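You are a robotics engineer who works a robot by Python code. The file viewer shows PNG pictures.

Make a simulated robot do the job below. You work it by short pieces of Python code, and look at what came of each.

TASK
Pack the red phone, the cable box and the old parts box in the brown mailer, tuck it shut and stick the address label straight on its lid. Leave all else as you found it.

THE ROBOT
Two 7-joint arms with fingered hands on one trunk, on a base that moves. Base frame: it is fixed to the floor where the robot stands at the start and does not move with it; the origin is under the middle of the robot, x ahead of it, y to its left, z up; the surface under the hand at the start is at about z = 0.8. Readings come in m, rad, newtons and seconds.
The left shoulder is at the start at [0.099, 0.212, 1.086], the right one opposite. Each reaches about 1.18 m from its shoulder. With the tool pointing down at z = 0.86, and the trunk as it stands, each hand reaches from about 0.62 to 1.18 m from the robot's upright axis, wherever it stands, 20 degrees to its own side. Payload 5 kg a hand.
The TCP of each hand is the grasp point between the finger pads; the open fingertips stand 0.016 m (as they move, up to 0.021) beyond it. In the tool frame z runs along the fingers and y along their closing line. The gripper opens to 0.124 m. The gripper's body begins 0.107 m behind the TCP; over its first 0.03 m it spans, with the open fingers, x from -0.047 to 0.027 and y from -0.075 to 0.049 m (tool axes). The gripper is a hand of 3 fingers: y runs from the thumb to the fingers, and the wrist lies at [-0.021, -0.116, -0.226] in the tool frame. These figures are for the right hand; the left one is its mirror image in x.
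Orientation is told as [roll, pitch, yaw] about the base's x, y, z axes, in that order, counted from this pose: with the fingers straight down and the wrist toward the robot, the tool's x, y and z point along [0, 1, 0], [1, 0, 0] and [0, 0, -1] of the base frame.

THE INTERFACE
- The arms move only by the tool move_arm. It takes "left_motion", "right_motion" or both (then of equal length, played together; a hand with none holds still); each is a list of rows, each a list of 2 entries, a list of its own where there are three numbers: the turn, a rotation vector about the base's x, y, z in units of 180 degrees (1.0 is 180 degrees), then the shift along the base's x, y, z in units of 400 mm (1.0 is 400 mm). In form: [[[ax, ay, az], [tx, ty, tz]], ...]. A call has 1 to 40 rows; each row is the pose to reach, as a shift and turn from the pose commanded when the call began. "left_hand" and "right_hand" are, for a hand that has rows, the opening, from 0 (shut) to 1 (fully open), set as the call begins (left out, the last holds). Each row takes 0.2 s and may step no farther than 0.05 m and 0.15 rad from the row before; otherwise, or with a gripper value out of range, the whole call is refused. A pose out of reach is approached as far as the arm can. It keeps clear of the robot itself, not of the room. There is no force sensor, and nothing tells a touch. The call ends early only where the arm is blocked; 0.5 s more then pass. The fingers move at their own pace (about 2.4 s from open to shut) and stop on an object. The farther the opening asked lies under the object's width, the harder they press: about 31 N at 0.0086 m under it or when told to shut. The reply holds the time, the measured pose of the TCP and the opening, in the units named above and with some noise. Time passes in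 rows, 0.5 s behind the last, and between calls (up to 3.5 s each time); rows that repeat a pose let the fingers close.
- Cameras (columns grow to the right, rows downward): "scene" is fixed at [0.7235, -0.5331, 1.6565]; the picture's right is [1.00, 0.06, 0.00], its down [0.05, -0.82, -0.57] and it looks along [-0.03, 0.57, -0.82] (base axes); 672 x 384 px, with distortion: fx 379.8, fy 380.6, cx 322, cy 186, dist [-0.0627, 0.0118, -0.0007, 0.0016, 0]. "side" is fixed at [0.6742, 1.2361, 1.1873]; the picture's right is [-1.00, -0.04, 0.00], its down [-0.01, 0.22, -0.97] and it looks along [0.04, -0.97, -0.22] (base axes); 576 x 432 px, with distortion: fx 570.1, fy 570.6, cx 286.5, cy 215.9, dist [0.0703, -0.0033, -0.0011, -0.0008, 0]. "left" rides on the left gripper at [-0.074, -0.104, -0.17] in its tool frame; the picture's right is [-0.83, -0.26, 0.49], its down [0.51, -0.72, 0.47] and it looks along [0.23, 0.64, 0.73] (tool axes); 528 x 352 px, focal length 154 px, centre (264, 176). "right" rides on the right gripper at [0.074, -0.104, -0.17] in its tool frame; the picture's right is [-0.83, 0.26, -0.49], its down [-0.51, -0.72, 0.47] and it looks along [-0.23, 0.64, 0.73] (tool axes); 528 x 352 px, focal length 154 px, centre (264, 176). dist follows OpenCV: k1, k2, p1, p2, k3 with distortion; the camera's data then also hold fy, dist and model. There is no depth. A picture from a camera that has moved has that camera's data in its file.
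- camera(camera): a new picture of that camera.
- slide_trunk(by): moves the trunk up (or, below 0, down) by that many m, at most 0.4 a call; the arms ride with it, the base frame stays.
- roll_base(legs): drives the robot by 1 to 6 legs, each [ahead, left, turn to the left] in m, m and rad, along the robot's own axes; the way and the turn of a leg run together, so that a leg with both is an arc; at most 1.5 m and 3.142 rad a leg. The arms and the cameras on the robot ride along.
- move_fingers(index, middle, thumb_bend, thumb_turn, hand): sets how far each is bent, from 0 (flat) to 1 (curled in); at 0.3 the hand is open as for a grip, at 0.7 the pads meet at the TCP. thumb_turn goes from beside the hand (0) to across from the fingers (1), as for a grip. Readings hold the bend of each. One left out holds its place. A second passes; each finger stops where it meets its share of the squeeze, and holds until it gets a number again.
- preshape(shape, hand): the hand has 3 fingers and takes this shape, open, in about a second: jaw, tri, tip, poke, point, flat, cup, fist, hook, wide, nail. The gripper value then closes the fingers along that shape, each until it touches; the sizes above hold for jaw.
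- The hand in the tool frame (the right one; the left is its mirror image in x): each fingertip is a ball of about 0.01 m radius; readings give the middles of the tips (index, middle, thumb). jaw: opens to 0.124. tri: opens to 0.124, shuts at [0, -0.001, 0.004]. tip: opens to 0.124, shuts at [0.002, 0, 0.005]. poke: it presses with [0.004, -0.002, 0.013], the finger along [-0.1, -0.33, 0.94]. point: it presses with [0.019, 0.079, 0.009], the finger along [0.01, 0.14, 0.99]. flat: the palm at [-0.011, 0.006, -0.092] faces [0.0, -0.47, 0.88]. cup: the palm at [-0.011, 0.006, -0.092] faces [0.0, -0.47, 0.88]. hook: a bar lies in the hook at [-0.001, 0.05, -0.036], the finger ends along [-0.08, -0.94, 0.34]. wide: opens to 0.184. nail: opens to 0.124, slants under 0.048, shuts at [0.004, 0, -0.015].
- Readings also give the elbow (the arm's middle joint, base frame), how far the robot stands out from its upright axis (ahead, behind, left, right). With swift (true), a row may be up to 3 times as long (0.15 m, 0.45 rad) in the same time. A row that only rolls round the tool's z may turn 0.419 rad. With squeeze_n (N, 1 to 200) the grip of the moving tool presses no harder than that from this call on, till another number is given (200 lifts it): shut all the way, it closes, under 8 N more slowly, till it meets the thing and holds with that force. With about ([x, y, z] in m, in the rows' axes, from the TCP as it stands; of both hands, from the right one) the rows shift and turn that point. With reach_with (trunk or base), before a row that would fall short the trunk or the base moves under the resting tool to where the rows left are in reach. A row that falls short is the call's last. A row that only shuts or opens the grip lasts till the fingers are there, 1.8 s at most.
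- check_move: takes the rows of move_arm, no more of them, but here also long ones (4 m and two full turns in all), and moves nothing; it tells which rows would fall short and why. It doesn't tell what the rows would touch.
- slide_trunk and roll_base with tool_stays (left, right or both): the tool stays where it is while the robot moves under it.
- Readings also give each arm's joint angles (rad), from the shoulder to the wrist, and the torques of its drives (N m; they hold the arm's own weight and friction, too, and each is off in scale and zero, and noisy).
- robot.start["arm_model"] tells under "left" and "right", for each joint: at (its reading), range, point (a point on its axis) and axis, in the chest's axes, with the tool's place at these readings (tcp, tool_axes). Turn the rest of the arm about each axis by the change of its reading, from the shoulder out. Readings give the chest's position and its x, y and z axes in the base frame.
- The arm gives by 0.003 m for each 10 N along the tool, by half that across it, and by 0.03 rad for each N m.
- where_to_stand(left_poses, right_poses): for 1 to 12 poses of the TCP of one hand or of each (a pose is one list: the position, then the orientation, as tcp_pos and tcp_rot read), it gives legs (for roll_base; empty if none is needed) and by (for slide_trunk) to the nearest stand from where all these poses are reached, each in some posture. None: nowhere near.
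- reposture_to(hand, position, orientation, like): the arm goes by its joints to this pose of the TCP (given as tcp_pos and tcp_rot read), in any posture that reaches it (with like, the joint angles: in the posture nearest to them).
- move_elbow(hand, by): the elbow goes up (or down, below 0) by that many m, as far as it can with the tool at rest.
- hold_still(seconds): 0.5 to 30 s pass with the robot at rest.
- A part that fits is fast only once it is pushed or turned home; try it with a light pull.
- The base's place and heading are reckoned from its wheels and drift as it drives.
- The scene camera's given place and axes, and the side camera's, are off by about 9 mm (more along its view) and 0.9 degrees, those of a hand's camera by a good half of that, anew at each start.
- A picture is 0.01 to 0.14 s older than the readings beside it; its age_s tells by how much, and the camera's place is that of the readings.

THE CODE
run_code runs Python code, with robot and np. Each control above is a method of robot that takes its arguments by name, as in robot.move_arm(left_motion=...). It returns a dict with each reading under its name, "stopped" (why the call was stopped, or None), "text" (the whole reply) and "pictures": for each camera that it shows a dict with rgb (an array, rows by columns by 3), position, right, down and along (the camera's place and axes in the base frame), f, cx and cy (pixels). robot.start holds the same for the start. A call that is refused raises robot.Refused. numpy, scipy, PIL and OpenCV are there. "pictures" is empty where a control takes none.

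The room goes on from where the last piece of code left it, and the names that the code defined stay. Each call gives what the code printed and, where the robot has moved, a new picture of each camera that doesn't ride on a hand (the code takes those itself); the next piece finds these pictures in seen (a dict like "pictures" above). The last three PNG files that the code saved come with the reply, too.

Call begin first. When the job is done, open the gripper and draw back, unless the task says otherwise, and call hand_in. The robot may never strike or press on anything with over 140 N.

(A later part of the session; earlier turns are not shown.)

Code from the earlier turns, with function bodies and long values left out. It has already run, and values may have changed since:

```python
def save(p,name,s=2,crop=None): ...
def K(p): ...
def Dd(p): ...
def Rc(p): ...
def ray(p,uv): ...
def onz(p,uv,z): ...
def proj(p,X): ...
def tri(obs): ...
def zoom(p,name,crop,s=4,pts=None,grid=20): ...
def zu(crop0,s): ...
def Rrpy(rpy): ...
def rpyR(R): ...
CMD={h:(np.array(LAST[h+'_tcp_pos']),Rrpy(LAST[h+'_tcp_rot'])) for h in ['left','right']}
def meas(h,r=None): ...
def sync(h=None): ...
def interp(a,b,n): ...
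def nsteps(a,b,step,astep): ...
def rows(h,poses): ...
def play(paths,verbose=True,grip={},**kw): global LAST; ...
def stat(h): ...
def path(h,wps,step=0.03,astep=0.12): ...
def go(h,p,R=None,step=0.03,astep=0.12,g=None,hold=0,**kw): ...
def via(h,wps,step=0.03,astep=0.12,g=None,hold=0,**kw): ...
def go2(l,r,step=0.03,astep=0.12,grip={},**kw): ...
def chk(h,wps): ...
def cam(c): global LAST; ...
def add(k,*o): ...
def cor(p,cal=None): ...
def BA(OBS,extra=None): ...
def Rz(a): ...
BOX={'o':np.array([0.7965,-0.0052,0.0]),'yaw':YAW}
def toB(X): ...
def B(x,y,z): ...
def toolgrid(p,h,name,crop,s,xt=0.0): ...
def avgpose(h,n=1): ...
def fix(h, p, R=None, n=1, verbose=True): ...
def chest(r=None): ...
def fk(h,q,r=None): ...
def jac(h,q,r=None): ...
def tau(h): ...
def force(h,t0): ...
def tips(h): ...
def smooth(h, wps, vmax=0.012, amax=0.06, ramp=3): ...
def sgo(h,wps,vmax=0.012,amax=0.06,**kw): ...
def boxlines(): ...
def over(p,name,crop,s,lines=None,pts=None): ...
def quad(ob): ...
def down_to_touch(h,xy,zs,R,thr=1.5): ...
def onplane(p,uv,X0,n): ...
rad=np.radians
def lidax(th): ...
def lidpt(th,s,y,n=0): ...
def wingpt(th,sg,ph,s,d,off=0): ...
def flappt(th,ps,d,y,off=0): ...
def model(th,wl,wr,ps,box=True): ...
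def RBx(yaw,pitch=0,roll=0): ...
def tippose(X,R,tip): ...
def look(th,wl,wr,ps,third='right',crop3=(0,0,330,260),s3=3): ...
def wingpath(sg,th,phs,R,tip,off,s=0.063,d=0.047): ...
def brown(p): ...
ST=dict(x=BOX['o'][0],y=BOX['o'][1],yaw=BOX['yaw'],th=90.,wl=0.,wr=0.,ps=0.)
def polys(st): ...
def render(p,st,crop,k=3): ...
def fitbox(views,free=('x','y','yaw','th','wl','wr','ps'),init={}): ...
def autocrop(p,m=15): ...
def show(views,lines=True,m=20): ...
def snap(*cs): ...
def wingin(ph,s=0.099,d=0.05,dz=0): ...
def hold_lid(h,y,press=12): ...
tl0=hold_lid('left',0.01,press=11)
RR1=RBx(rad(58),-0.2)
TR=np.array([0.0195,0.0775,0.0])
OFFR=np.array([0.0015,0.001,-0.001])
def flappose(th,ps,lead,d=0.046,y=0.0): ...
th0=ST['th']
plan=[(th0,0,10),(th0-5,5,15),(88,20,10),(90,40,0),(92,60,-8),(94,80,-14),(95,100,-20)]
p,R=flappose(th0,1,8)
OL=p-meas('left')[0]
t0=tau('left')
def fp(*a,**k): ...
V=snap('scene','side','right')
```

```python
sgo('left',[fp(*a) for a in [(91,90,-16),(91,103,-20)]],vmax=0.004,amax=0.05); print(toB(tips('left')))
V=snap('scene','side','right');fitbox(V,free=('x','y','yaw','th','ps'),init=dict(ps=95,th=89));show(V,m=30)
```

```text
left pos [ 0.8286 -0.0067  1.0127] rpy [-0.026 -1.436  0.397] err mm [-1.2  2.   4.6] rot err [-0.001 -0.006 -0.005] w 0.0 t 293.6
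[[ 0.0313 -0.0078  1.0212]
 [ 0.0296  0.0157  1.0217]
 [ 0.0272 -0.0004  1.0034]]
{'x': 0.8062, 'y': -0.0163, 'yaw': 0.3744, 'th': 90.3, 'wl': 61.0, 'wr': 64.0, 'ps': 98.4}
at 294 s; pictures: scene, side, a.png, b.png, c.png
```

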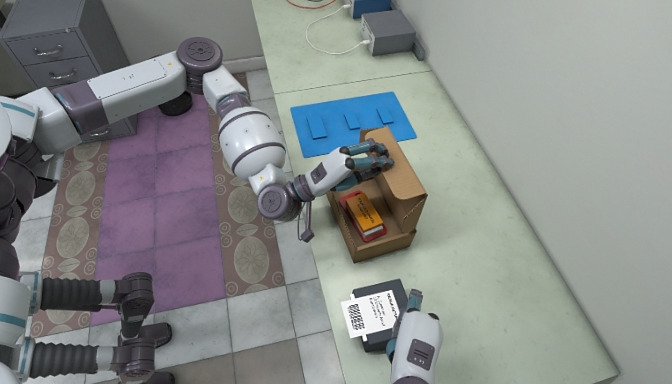

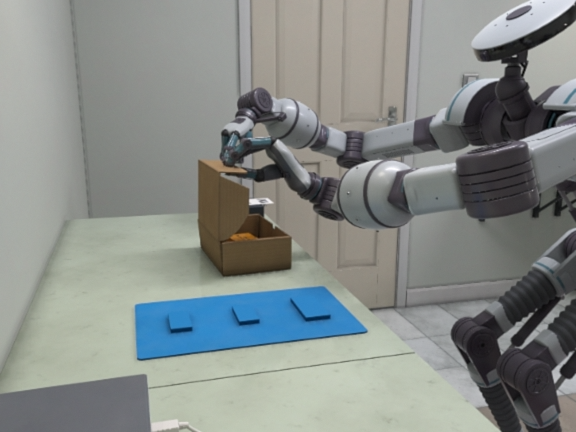

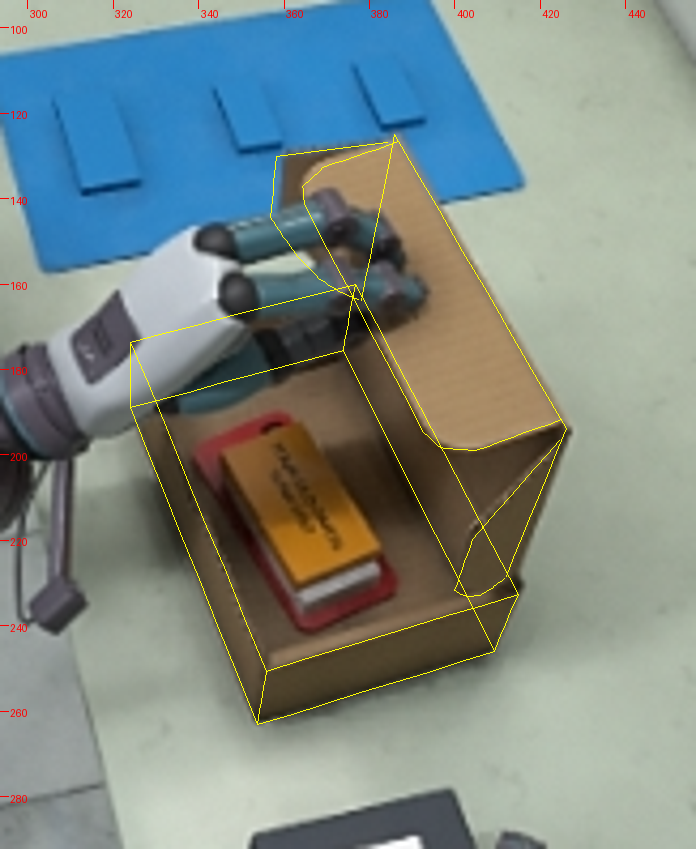

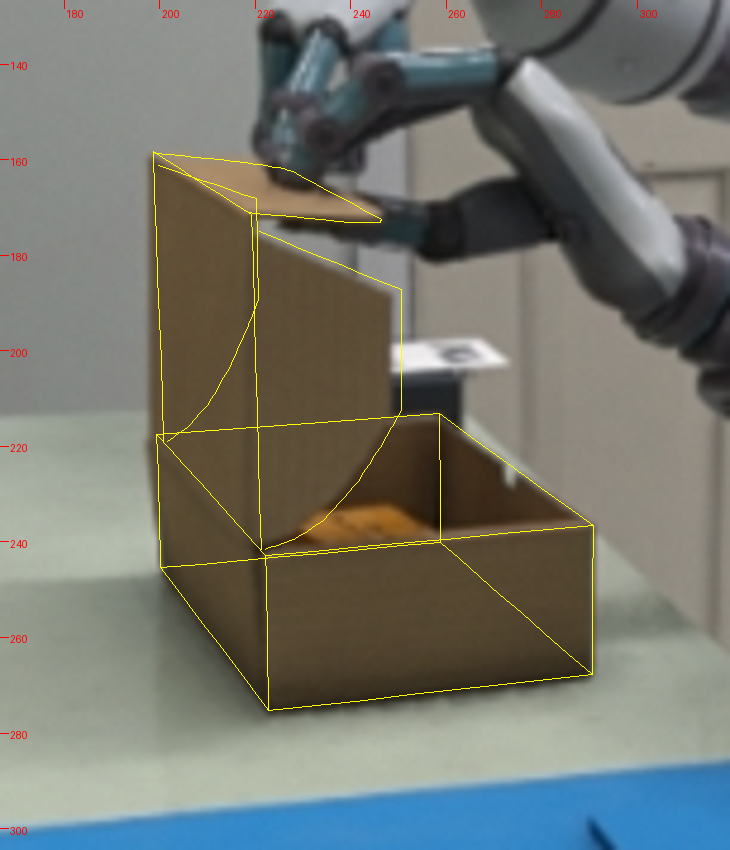

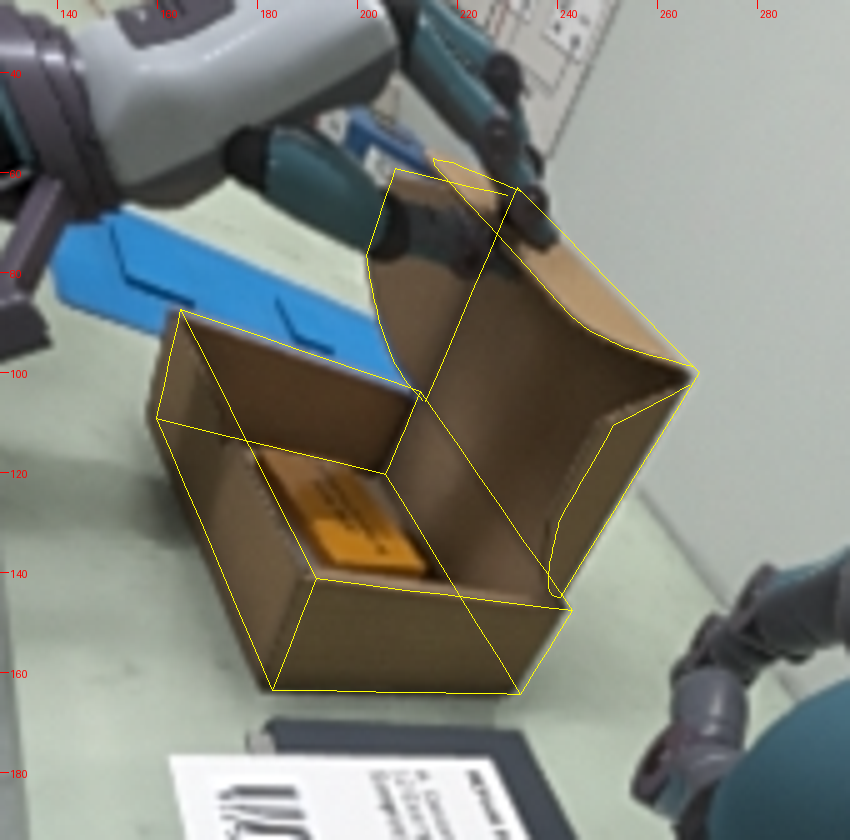

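```python
sgo('left',[fp(*a) for a in [(91,85,-14),(91,72,-8),(91,63,-3)]],vmax=0.005,amax=0.06)
go('left',CMD['left'][0],g=0.04/0.124,hold=1)
p,R=CMD['left']; sgo('left',[(p-R[:,2]*0.06,R),(B(-0.06,0.2,1.10),RBx(-0.5,-0.5)),(B(-0.04,0.3,1.0),RBx(rad(-45),-0.3))],vmax=0.02,amax=0.08)
LAST=robot.preshape(shape='point',hand='left')
V=snap('scene','side','right','left');fitbox(V,init=dict(ps=62,th=90));show([V[0],V[1],V[3]],m=30)
```

```text
left pos [ 0.8349 -0.005   1.0418] rpy [-0.003 -1.03   0.377] err mm [0.2 2.8 1. ] rot err [-0.001 -0.001 -0.   ] w 0.0 t 296.1
left pos [ 0.8345 -0.0049  1.042 ] rpy [ 0.001 -1.031  0.376] err mm [-0.2  2.9  1.2] rot err [ 0.001 -0.001  0.002] w 0.0423 t 298.1
left pos [0.659  0.25   1.0005] rpy [-0.006 -0.298 -0.41 ] err mm [-0.2  1.7  0.5] rot err [-0.004  0.004 -0.001] w 0.0423 t 303.3
{'x': 0.8066, 'y': -0.0171, 'yaw': 0.3786, 'th': 95.4, 'wl': 52.4, 'wr': 64.2, 'ps': 64.4}
at 305 s; pictures: scene, side, a.png, b.png, c.png
```

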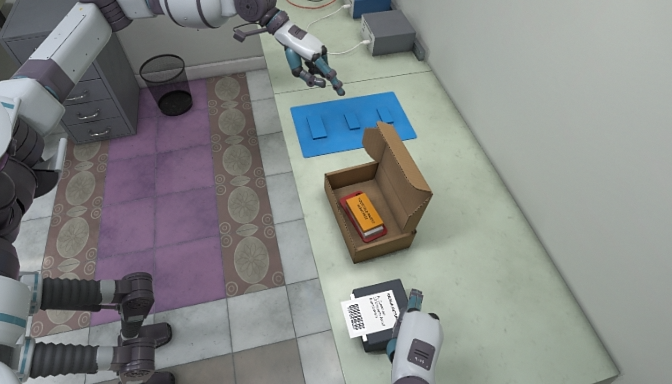

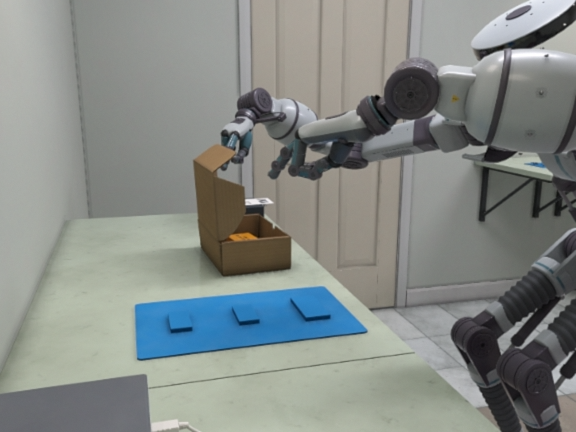

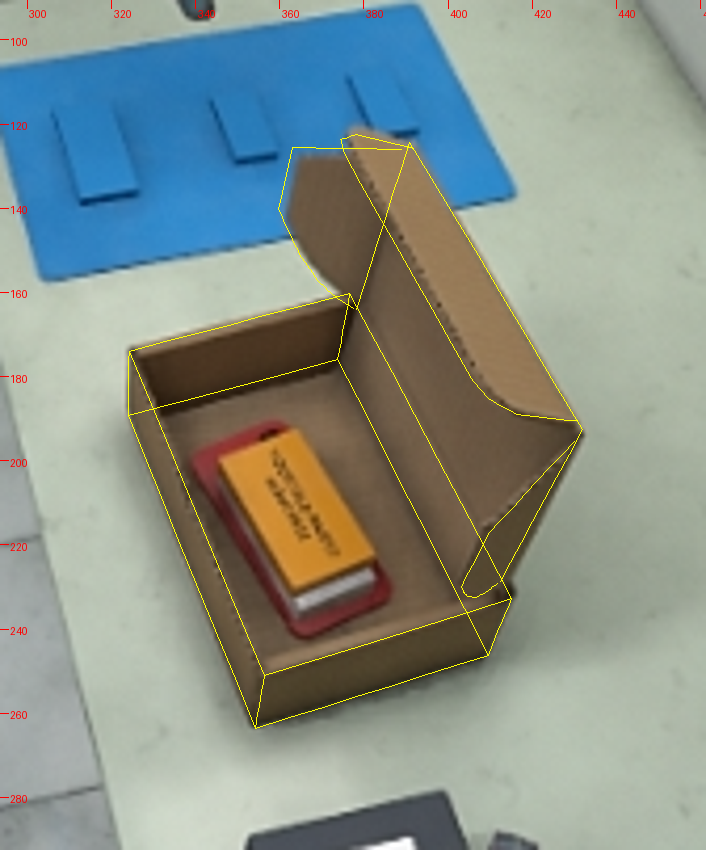

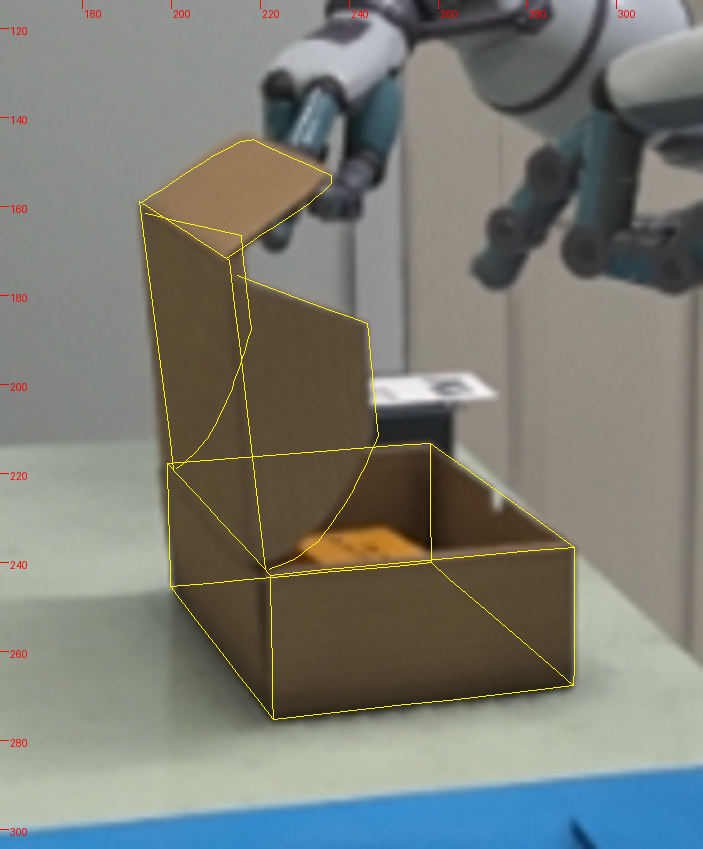

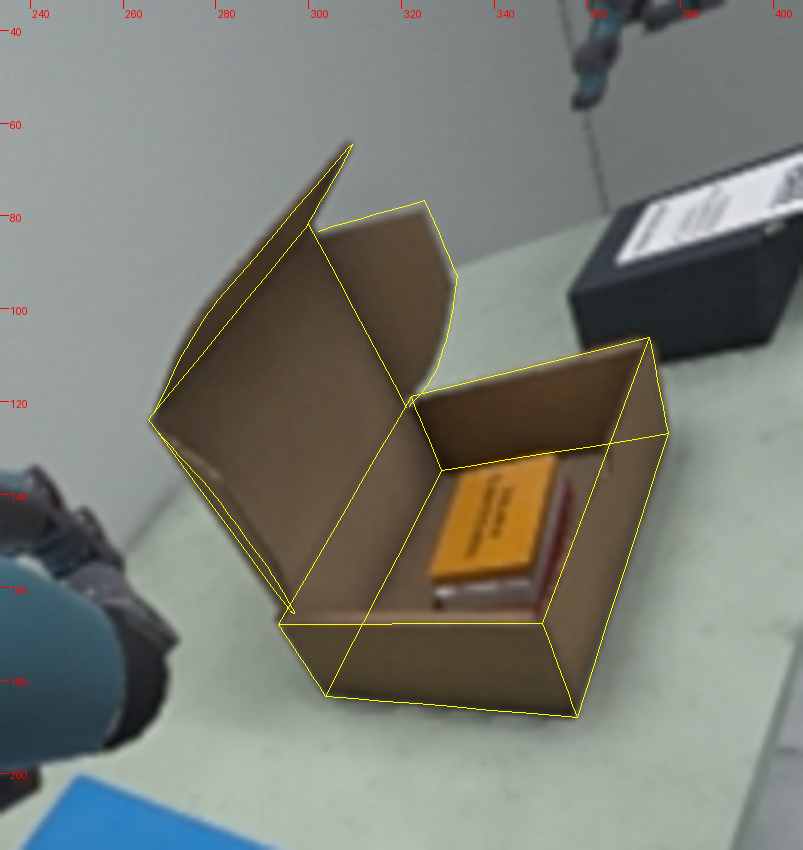

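```python
HGX=0.0762
fitbox(V,free=('x','y','yaw','th','ps'),init=dict(wl=60,wr=64,th=93.5,ps=61))
RL3=RBx(rad(-60),-0.3);RR3=RBx(rad(60),-0.3)
TL=np.array([-0.0194,0.0775,0.0]);TR=np.array([0.0195,0.0775,0.0])
OFFL=np.array([0.001,-0.0015,-0.001]);OFFR=np.array([0.0005,-0.001,-0.001])
def both(th,ph,s=0.107,d=0.041,out=0.0,up=0):
    l=tippose(wingpt(th,1,ph,s,d,0.011)+[0,out,up],RL3,TL); r=tippose(wingpt(th,-1,ph,s,d,0.011)+[0,-out,up],RR3,TR)
    return (l[0]+OFFL,l[1]),(r[0]+OFFR,r[1])
def sgo2(wps,vmax=0.006,amax=0.08,**kw):
    L=[];Rr=[];a,b=CMD['left'],CMD['right']
    for l,r in wps:
        n=max(nsteps(a,l,vmax,amax),nsteps(b,r,vmax,amax)); L+=interp(a,l,n);Rr+=interp(b,r,n);a,b=l,r
    return play({'left':L,'right':Rr},**kw)
th=ST['th']
seq=[both(th,52,out=0.04),both(th,52),both(th,97),both(35,97)]
chk('left',[a for a,b in seq]);chk('right',[b for a,b in seq])
sgo2(seq[:2],vmax=0.02)
print(toB(tips('left')[0]),toB(tips('right')[0]),wingpt(th,1,52,0.107,0.041,0.011))
tl0,tr0=tau('left'),tau('right')
sgo2([both(th,a) for a in (65,80,90,97)],vmax=0.004)
print(toB(tips('left')[0]),toB(tips('right')[0]),wingpt(th,1,97,0.107,0.041,0.011),force('left',tl0)@Rz(BOX['yaw']),force('right',tr0)@Rz(BOX['yaw']))
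V=snap('scene','side','right','left');fitbox(V,free=('x','y','yaw','th'),init=dict(wl=95,wr=95));show([V[0],V[2],V[3]],m=30)
```

```text
{'x': 0.8063, 'y': -0.0167, 'yaw': 0.3721, 'th': 94.2, 'wl': 60.0, 'wr': 64.0, 'ps': 63.6}
every row is in reach
left fingertips at the last pose, as now bent (base frame): [[0.738, 0.071, 0.902], [0.675, 0.163, 0.932], [0.696, 0.098, 0.917]]
every row is in reach
right fingertips at the last pose, as now bent (base frame): [[0.813, -0.132, 0.897], [0.83, -0.238, 0.938], [0.802, -0.179, 0.916]]
left pos [0.7647 0.195  0.9561] rpy [-0.005 -0.301 -0.673] err mm [-1.4  2.5 -0.1] rot err [-0.004  0.002  0.001] w 0.0 t 307.6
right pos [ 0.919  -0.2002  0.9556] rpy [ 0.003 -0.297  1.416] err mm [-0.3  0.4 -0.6] rot err [-0.003  0.003 -0.002] w 0.1188 t 307.6
[0.0592 0.1393 0.9789] [ 0.0587 -0.1389  0.9779] [0.0585 0.1374 0.9801]
left pos [0.7619 0.1612 0.9575] rpy [-0.004 -0.303 -0.672] err mm [1.  0.8 0.1] rot err [-0.005  0.     0.002] w 0.1189 t 310.0
right pos [ 0.8928 -0.1796  0.9561] rpy [ 0.003 -0.297  1.414] err mm [-1.   0.9 -1.3] rot err [-0.003  0.003 -0.004] w 0.0001 t 310.0
[0.0444 0.1089 0.9804] [ 0.0419 -0.1102  0.9784] [0.042  0.1094 0.9813] [-0.677   0.8505  0.2643] [ 0.705  -1.2909 -0.2483]
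{'x': 0.8054, 'y': -0.0166, 'yaw': 0.3695, 'th': 93.2, 'wl': 95.0, 'wr': 95.0, 'ps': 63.6}
at 310 s; pictures: scene, side, a.png, b.png, c.png
```

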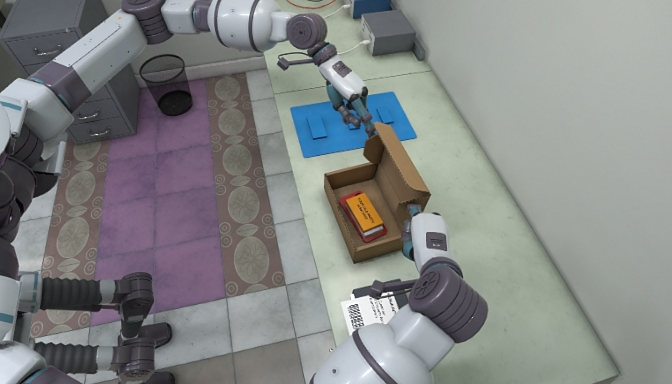

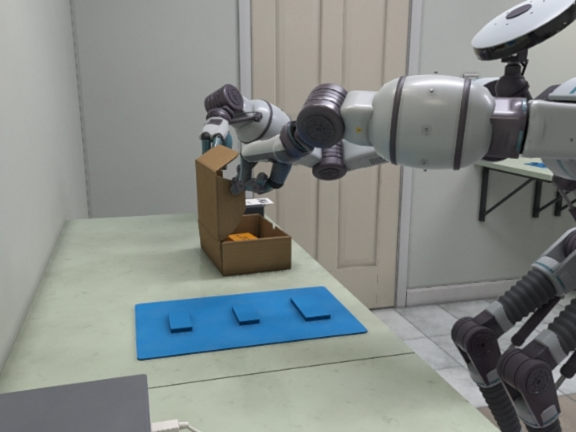

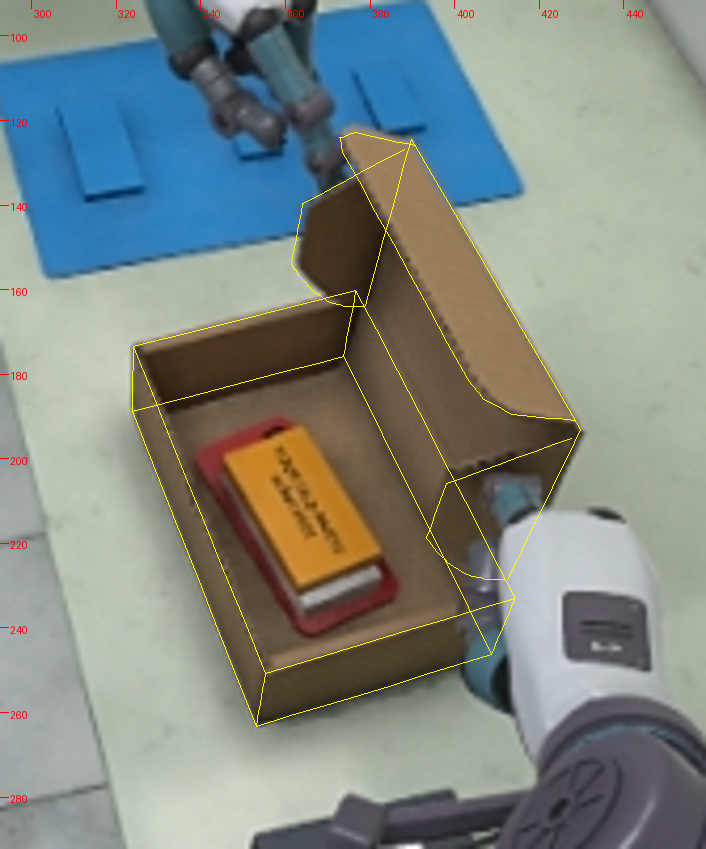

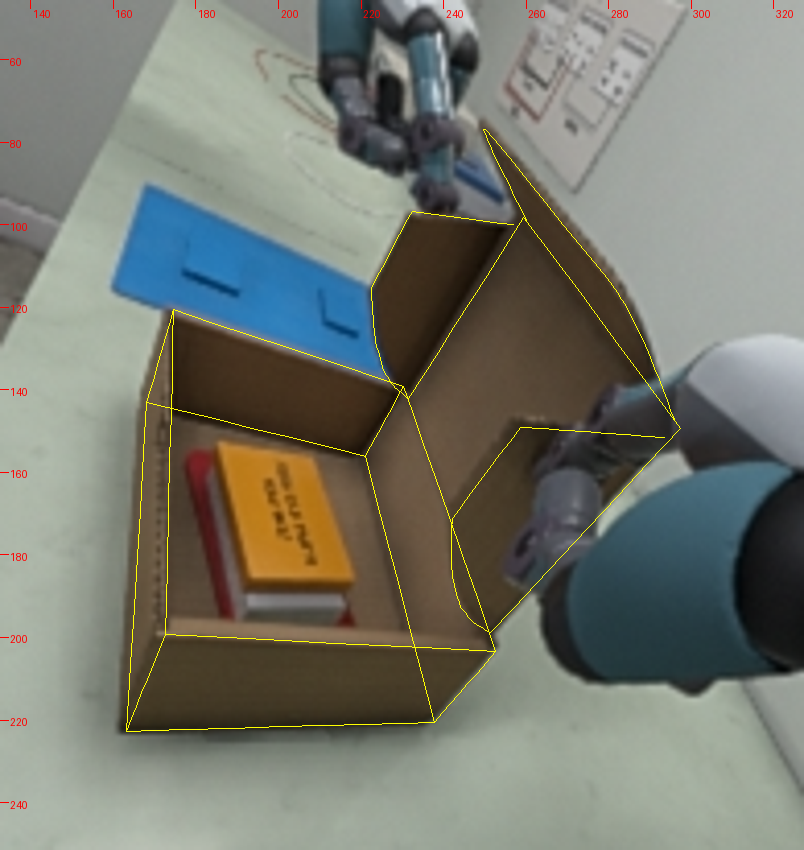

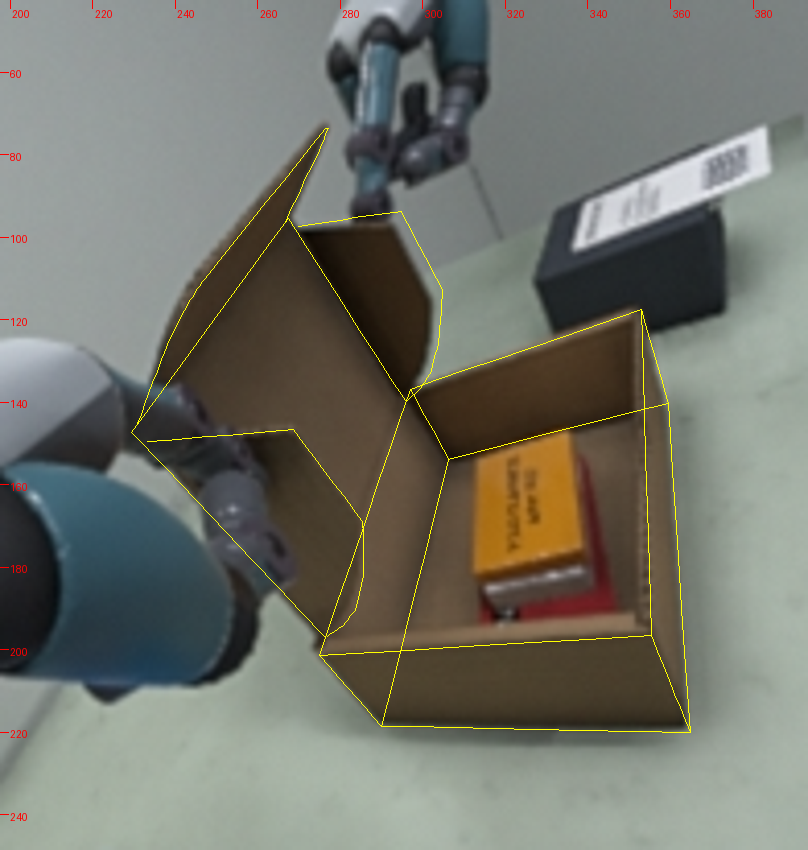

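```python
sgo2([both(t,96.5) for t in (88,82,76,70,65)],vmax=0.004)
print(toB(tips('left')[0]),toB(tips('right')[0]),force('left',tl0)@Rz(BOX['yaw']),force('right',tr0)@Rz(BOX['yaw']))
V=snap('scene','side','right','left');fitbox(V,free=('x','y','yaw','th'),init=dict(wl=95,wr=97,th=68));show([V[0],V[2],V[3]],m=30)
```

```text
left pos [0.7154 0.1462 0.9278] rpy [-0.004 -0.303 -0.672] err mm [1.  3.1 1. ] rot err [-0.005  0.     0.002] w 0.0 t 314.3
right pos [ 0.8478 -0.1975  0.9267] rpy [ 0.003 -0.299  1.416] err mm [ 0.8  1.2 -0.1] rot err [-0.001  0.003 -0.002] w 0.119 t 314.3
[-0.0032  0.1102  0.9505] [-0.0051 -0.1097  0.9494] [-2.7824  1.9767  3.4119] [0.0291 1.2656 1.2255]
{'x': 0.8055, 'y': -0.0168, 'yaw': 0.3819, 'th': 94.1, 'wl': 95.0, 'wr': 97.0, 'ps': 63.6}
at 314 s; pictures: scene, side, a.png, b.png, c.png
```

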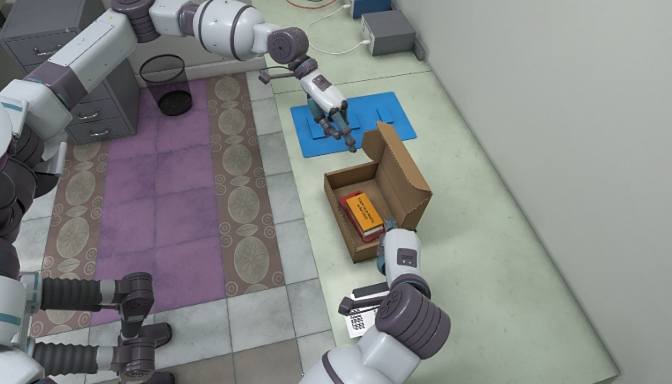

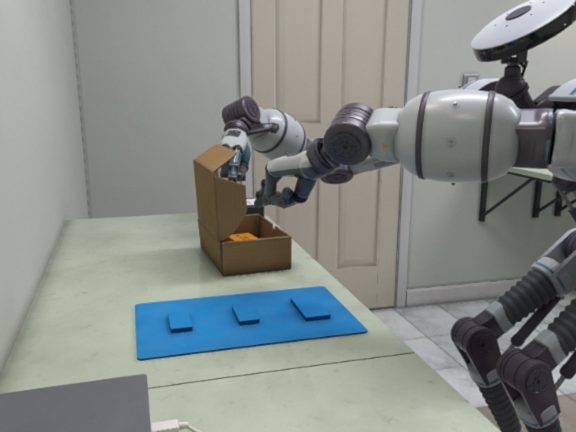

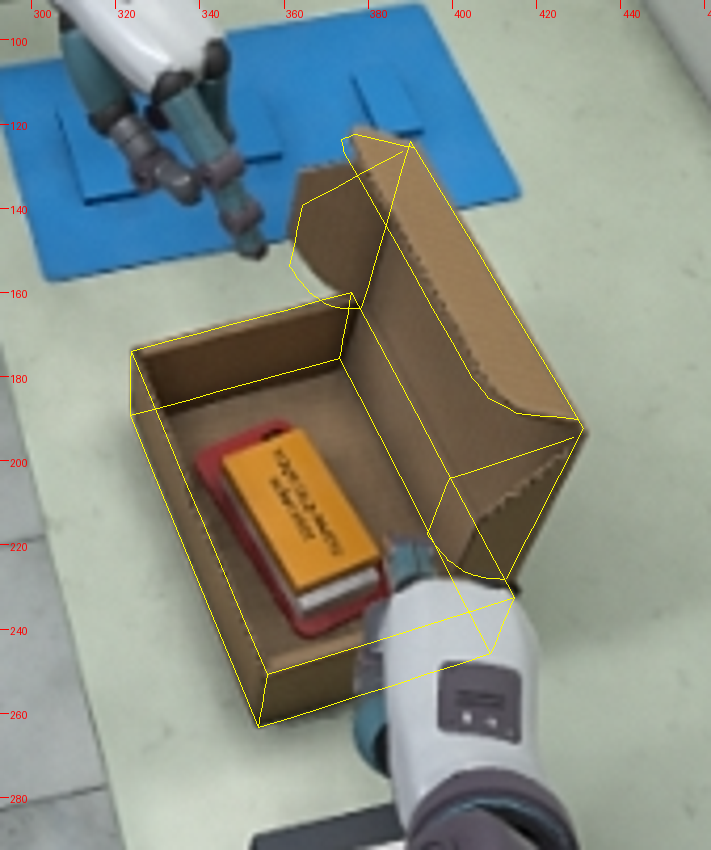

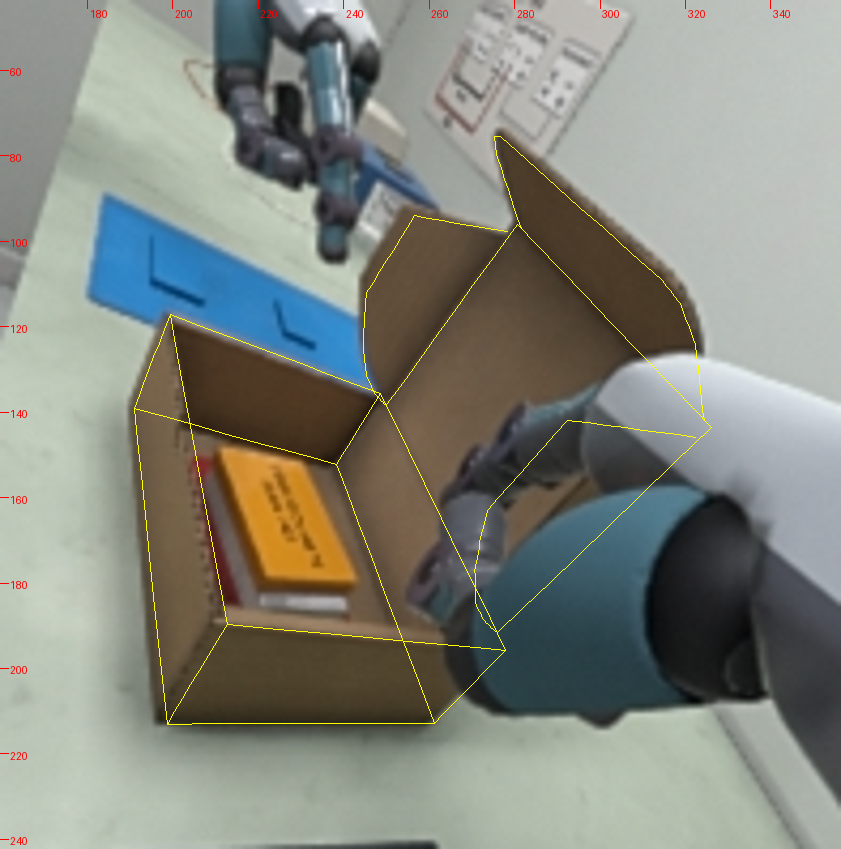

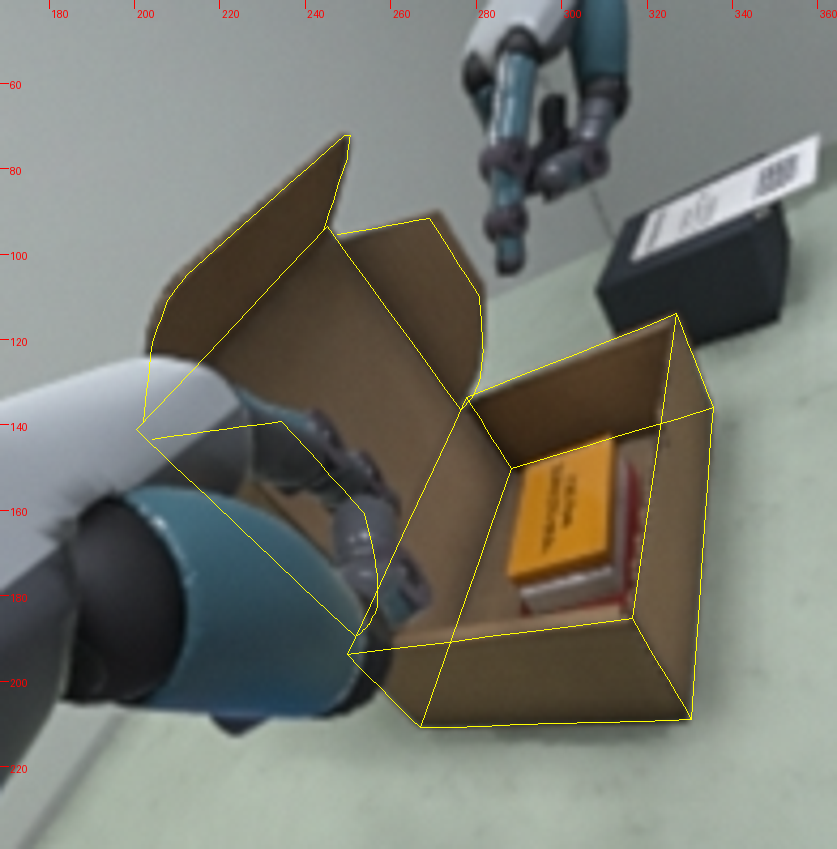

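```python
l,r=both(65,96.5,out=0.05,up=0.02); sgo2([(l,r)],vmax=0.015)
sgo('left',[(B(-0.02,0.28,1.04),RBx(rad(-60),-0.3))],vmax=0.02)
LAST=robot.preshape(shape='jaw',hand='left')
V=snap('scene','side','right','left');fitbox(V,init=dict(wl=62,wr=64,th=94,ps=62))
def corner(th,ph=96,ps=62,sT=0.105,dT=0.04,dF=0.022,yF=0.062):
    T=wingpt(th,1,96,sT,dT,0.011); F=flappt(th,ps,dF,yF,0.0115); nf=flappt(th,ps,dF,yF,1.0)-flappt(th,ps,dF,yF,0.0)
    y=(F-T)/np.linalg.norm(F-T); x=np.cross(nf,y); x/=np.linalg.norm(x); z=np.cross(x,y)
    if z[1]>0: x,z=-x,-z
    Rl=np.c_[x,y,z]; L=np.linalg.norm(F-T)
    T2=wingpt(th,1,ph,sT,dT,0.011)
    tcp=T2-Rl@np.array([0,-L/2,0.0035])
    return B(*tcp),Rz(BOX['yaw'])@Rl,L
for t in (94,70,45):
    p,R,L=corner(t); Rb=Rz(BOX['yaw']).T@R
    print(t,L,toB(p),'axes',Rb.T.round(2).tolist(),'wrist',toB(p+R@[0.021,-0.116,-0.226]),'cam',toB(p+R@[-0.074,-0.104,-0.17]),'thumbbase',toB(p+R@[0,-0.06,-0.08]))
p,R,L=corner(94,55)
r=chk('left',[(p+[0,0.04,0.04],R),(p,R)]+[corner(t)[:2] for t in (94,80,65,50,40)])
```

```text
left pos [0.6957 0.1907 0.9474] rpy [-0.004 -0.303 -0.672] err mm [1.  1.9 0.6] rot err [-0.005  0.     0.002] w 0.0 t 315.5
right pos [ 0.8677 -0.2428  0.9456] rpy [ 0.003 -0.299  1.416] err mm [ 0.6  2.  -1.2] rot err [-0.001  0.003 -0.002] w 0.119 t 315.5
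left pos [0.6815 0.2368 1.0393] rpy [-0.003 -0.301 -0.665] err mm [-1.1  1.2 -0.7] rot err [-0.003  0.001 -0.001] w 0.0 t 317.9
{'x': 0.8063, 'y': -0.0166, 'yaw': 0.3768, 'th': 93.9, 'wl': 74.3, 'wr': 60.0, 'ps': 62.3}
94 0.0822897109631394 [0.0596 0.0889 1.0102] axes [[0.84, -0.1, -0.53], [0.38, -0.59, 0.72], [-0.38, -0.8, -0.46]] wrist [0.1196 0.3365 1.0192] cam [0.0226 0.294  1.0523] thumbbase [0.0674 0.1884 1.0037]
70 0.08228971096313951 [0.0046 0.0889 0.9914] axes [[0.99, -0.1, -0.14], [0.05, -0.59, 0.81], [-0.16, -0.8, -0.57]] wrist [0.0558 0.3365 1.0241] cam [-0.0463  0.294   1.0149] thumbbase [0.0144 0.1884 0.9887]
45 0.0822897109631394 [-0.0394  0.0889  0.9499] axes [[0.95, -0.1, 0.29], [-0.29, -0.59, 0.76], [0.09, -0.8, -0.59]] wrist [-0.0068  0.3365  1.0012] cam [-0.0954  0.294   0.9497] thumbbase [-0.0294  0.1884  0.9516]
every row is in reach
left fingertips at the last pose, as now bent (base frame): [[0.717, -0.002, 0.986], [0.738, 0.004, 0.994], [0.74, 0.099, 0.887]]
at 321 s; pictures: scene, side
```

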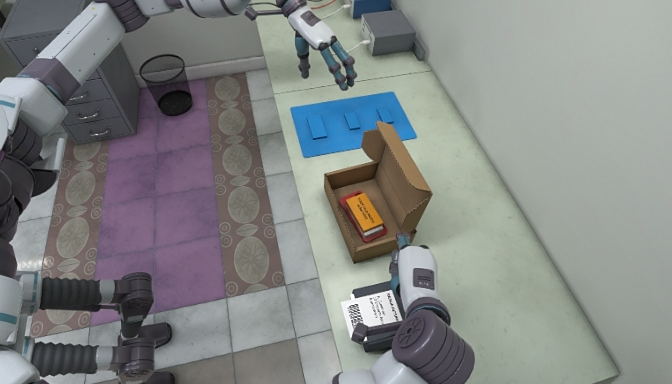

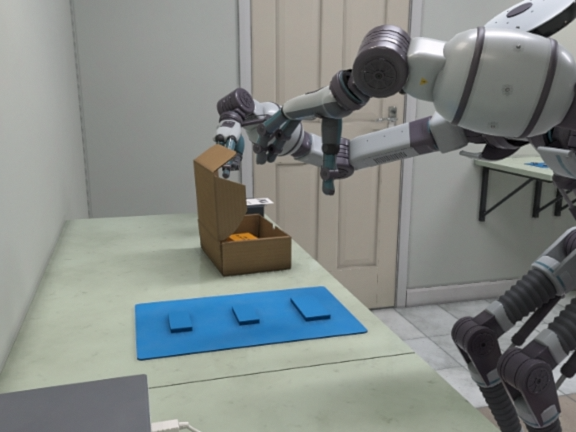

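```python
th=ST['th']; ey=Rz(BOX['yaw'])[:,1]
def pair(th,ph,up=0.0,out=0.0,phr=None):
    p,R,L=corner(th,ph); return (p+[0,0,up]+ey*out+OFFL,R),both(th,ph if phr is None else phr,out=out*0.6)[1]
sgo2([pair(th,52,0.03,0.07)],vmax=0.02,grip={'left':0.0625/0.124})
sgo2([pair(th,52,0.009,0.0)],vmax=0.008)
print(toB(tips('left')),toB(tips('right')[0]))
tl0,tr0=tau('left'),tau('right')
sgo2([pair(th,a,0.008,phr=a-1) for a in (65,80,90,97)]+[pair(th,97,0.001,phr=96)],vmax=0.004)
print(toB(tips('left')),toB(tips('right')[0]),force('left',tl0)@Rz(BOX['yaw']),force('right',tr0)@Rz(BOX['yaw']))
V=snap('scene','side','right','left');fitbox(V,free=('x','y','yaw','th'),init=dict(wl=95,wr=95));show([V[0],V[2],V[3]],m=30)
```

```text
left pos [0.8095 0.1832 1.0389] rpy [-0.849 -0.798 -0.629] err mm [0.3 1.1 0.9] rot err [ 0.004 -0.    -0.002] w 0.0624 t 326.6
right pos [ 0.9345 -0.2393  0.9559] rpy [ 0.003 -0.299  1.416] err mm [-0.3 -0.  -0.2] rot err [-0.001  0.003 -0.002] w 0.119 t 326.6
left pos [0.8357 0.1187 1.0163] rpy [-0.849 -0.797 -0.629] err mm [ 0.7  1.7 -0.7] rot err [ 0.005  0.    -0.002] w 0.0624 t 329.0
right pos [ 0.9189 -0.1999  0.9578] rpy [ 0.003 -0.297  1.416] err mm [-0.5  0.3  1.7] rot err [-0.003  0.003 -0.002] w 0.119 t 329.0
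[[0.0836 0.088  1.0474]
 [0.1027 0.0863 1.0351]
 [0.0599 0.137  0.9851]] [ 0.0584 -0.1377  0.9804]
left pos [0.8294 0.089  1.0099] rpy [-0.85  -0.796 -0.629] err mm [-0.5  3.4 -0.2] rot err [ 0.005  0.002 -0.002] w 0.0627 t 331.9
right pos [ 0.8944 -0.1803  0.9571] rpy [ 0.003 -0.297  1.414] err mm [ 0.3  0.6 -0.1] rot err [-0.003  0.003 -0.004] w 0.0 t 331.9
[[0.0668 0.0627 1.041 ]
 [0.0859 0.061  1.0287]
 [0.0432 0.1114 0.9784]] [ 0.043  -0.1105  0.9797] [-0.4193  1.0065  0.5811] [-0.0964 -1.0887 -0.1923]
{'x': 0.8052, 'y': -0.0166, 'yaw': 0.3706, 'th': 92.7, 'wl': 95.0, 'wr': 95.0, 'ps': 62.3}
at 332 s; pictures: scene, side, a.png, b.png, c.png
```

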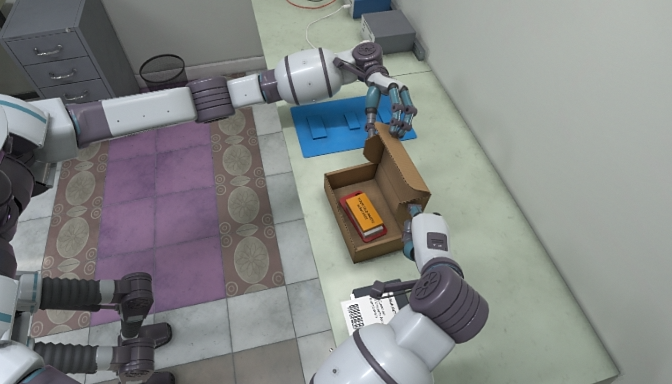

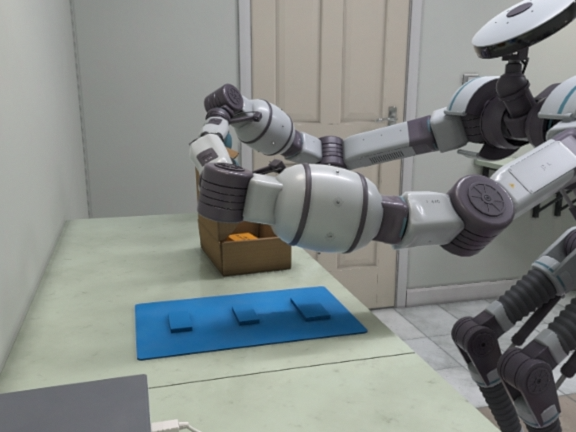

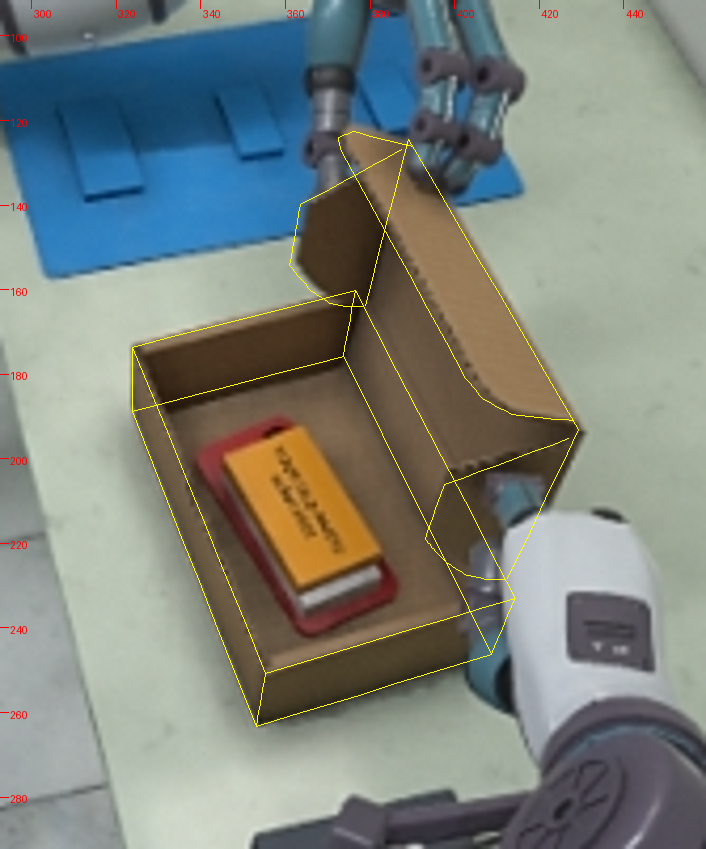

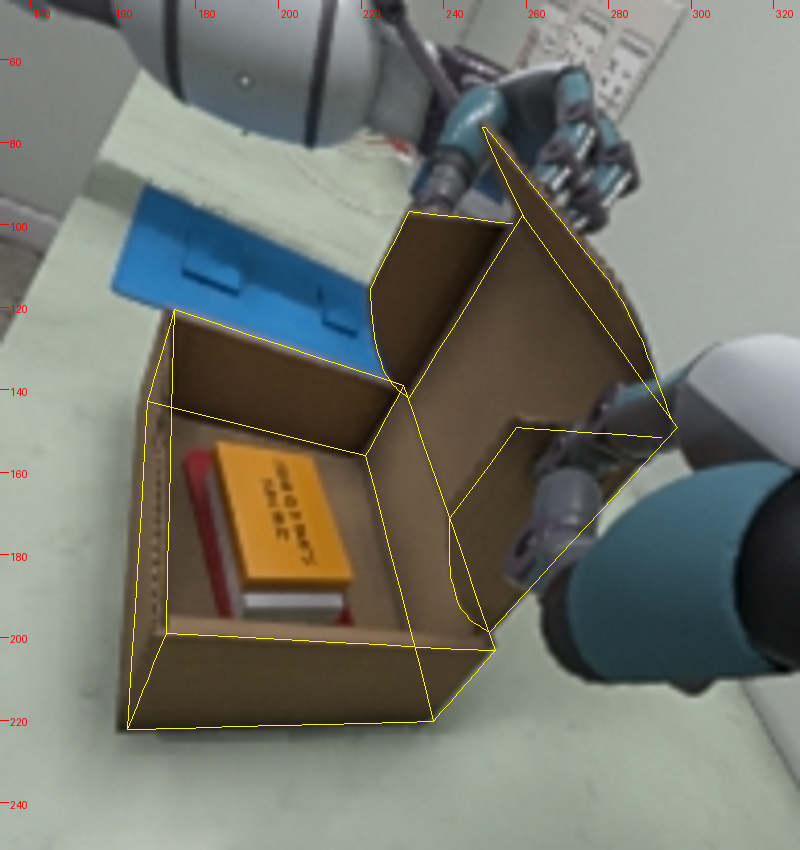

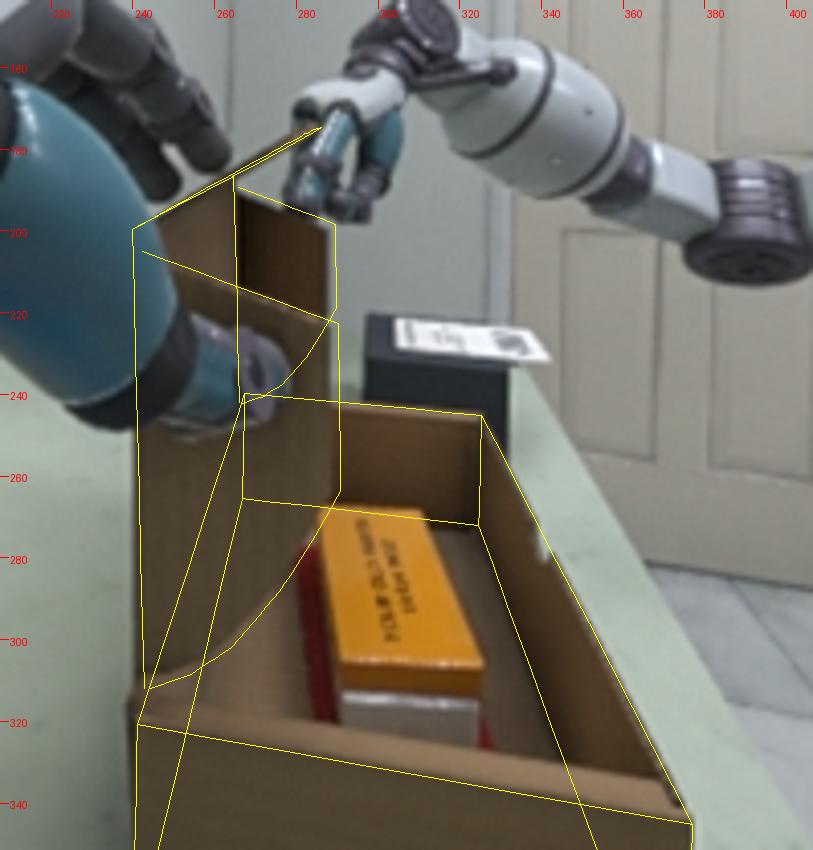

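```python
sgo2([pair(t,97,0.0,phr=96) for t in (90,84,78)],vmax=0.004)
print(toB(tips('left')),toB(tips('right')[0]),force('left',tl0)@Rz(BOX['yaw']),force('right',tr0)@Rz(BOX['yaw']),LAST['left_elbow'])
V=snap('scene','right','left');fitbox(V,free=('x','y','yaw','th'),init=dict(wl=95,wr=97,th=80));show(V,m=30)
```

```text
left pos [0.7972 0.0742 1.    ] rpy [-0.466 -0.915 -0.924] err mm [2.5 2.2 0.8] rot err [ 0.001 -0.     0.001] w 0.0626 t 334.8
right pos [ 0.8661 -0.1905  0.944 ] rpy [ 0.003 -0.299  1.416] err mm [0.3 1.2 0.5] rot err [-0.001  0.003 -0.002] w 0.0 t 334.8
[[0.0219 0.0599 1.0314]
 [0.0456 0.0574 1.0268]
 [0.0175 0.1094 0.965 ]] [ 0.0145 -0.1099  0.9667] [-0.15   -2.009   2.2985] [-0.4976 -0.2944  1.2876] [0.3339, 0.2502, 0.9192]
{'x': 0.8056, 'y': -0.0176, 'yaw': 0.3655, 'th': 79.1, 'wl': 95.0, 'wr': 97.0, 'ps': 62.3}
at 335 s; pictures: scene, side, a.png, b.png, c.png
```

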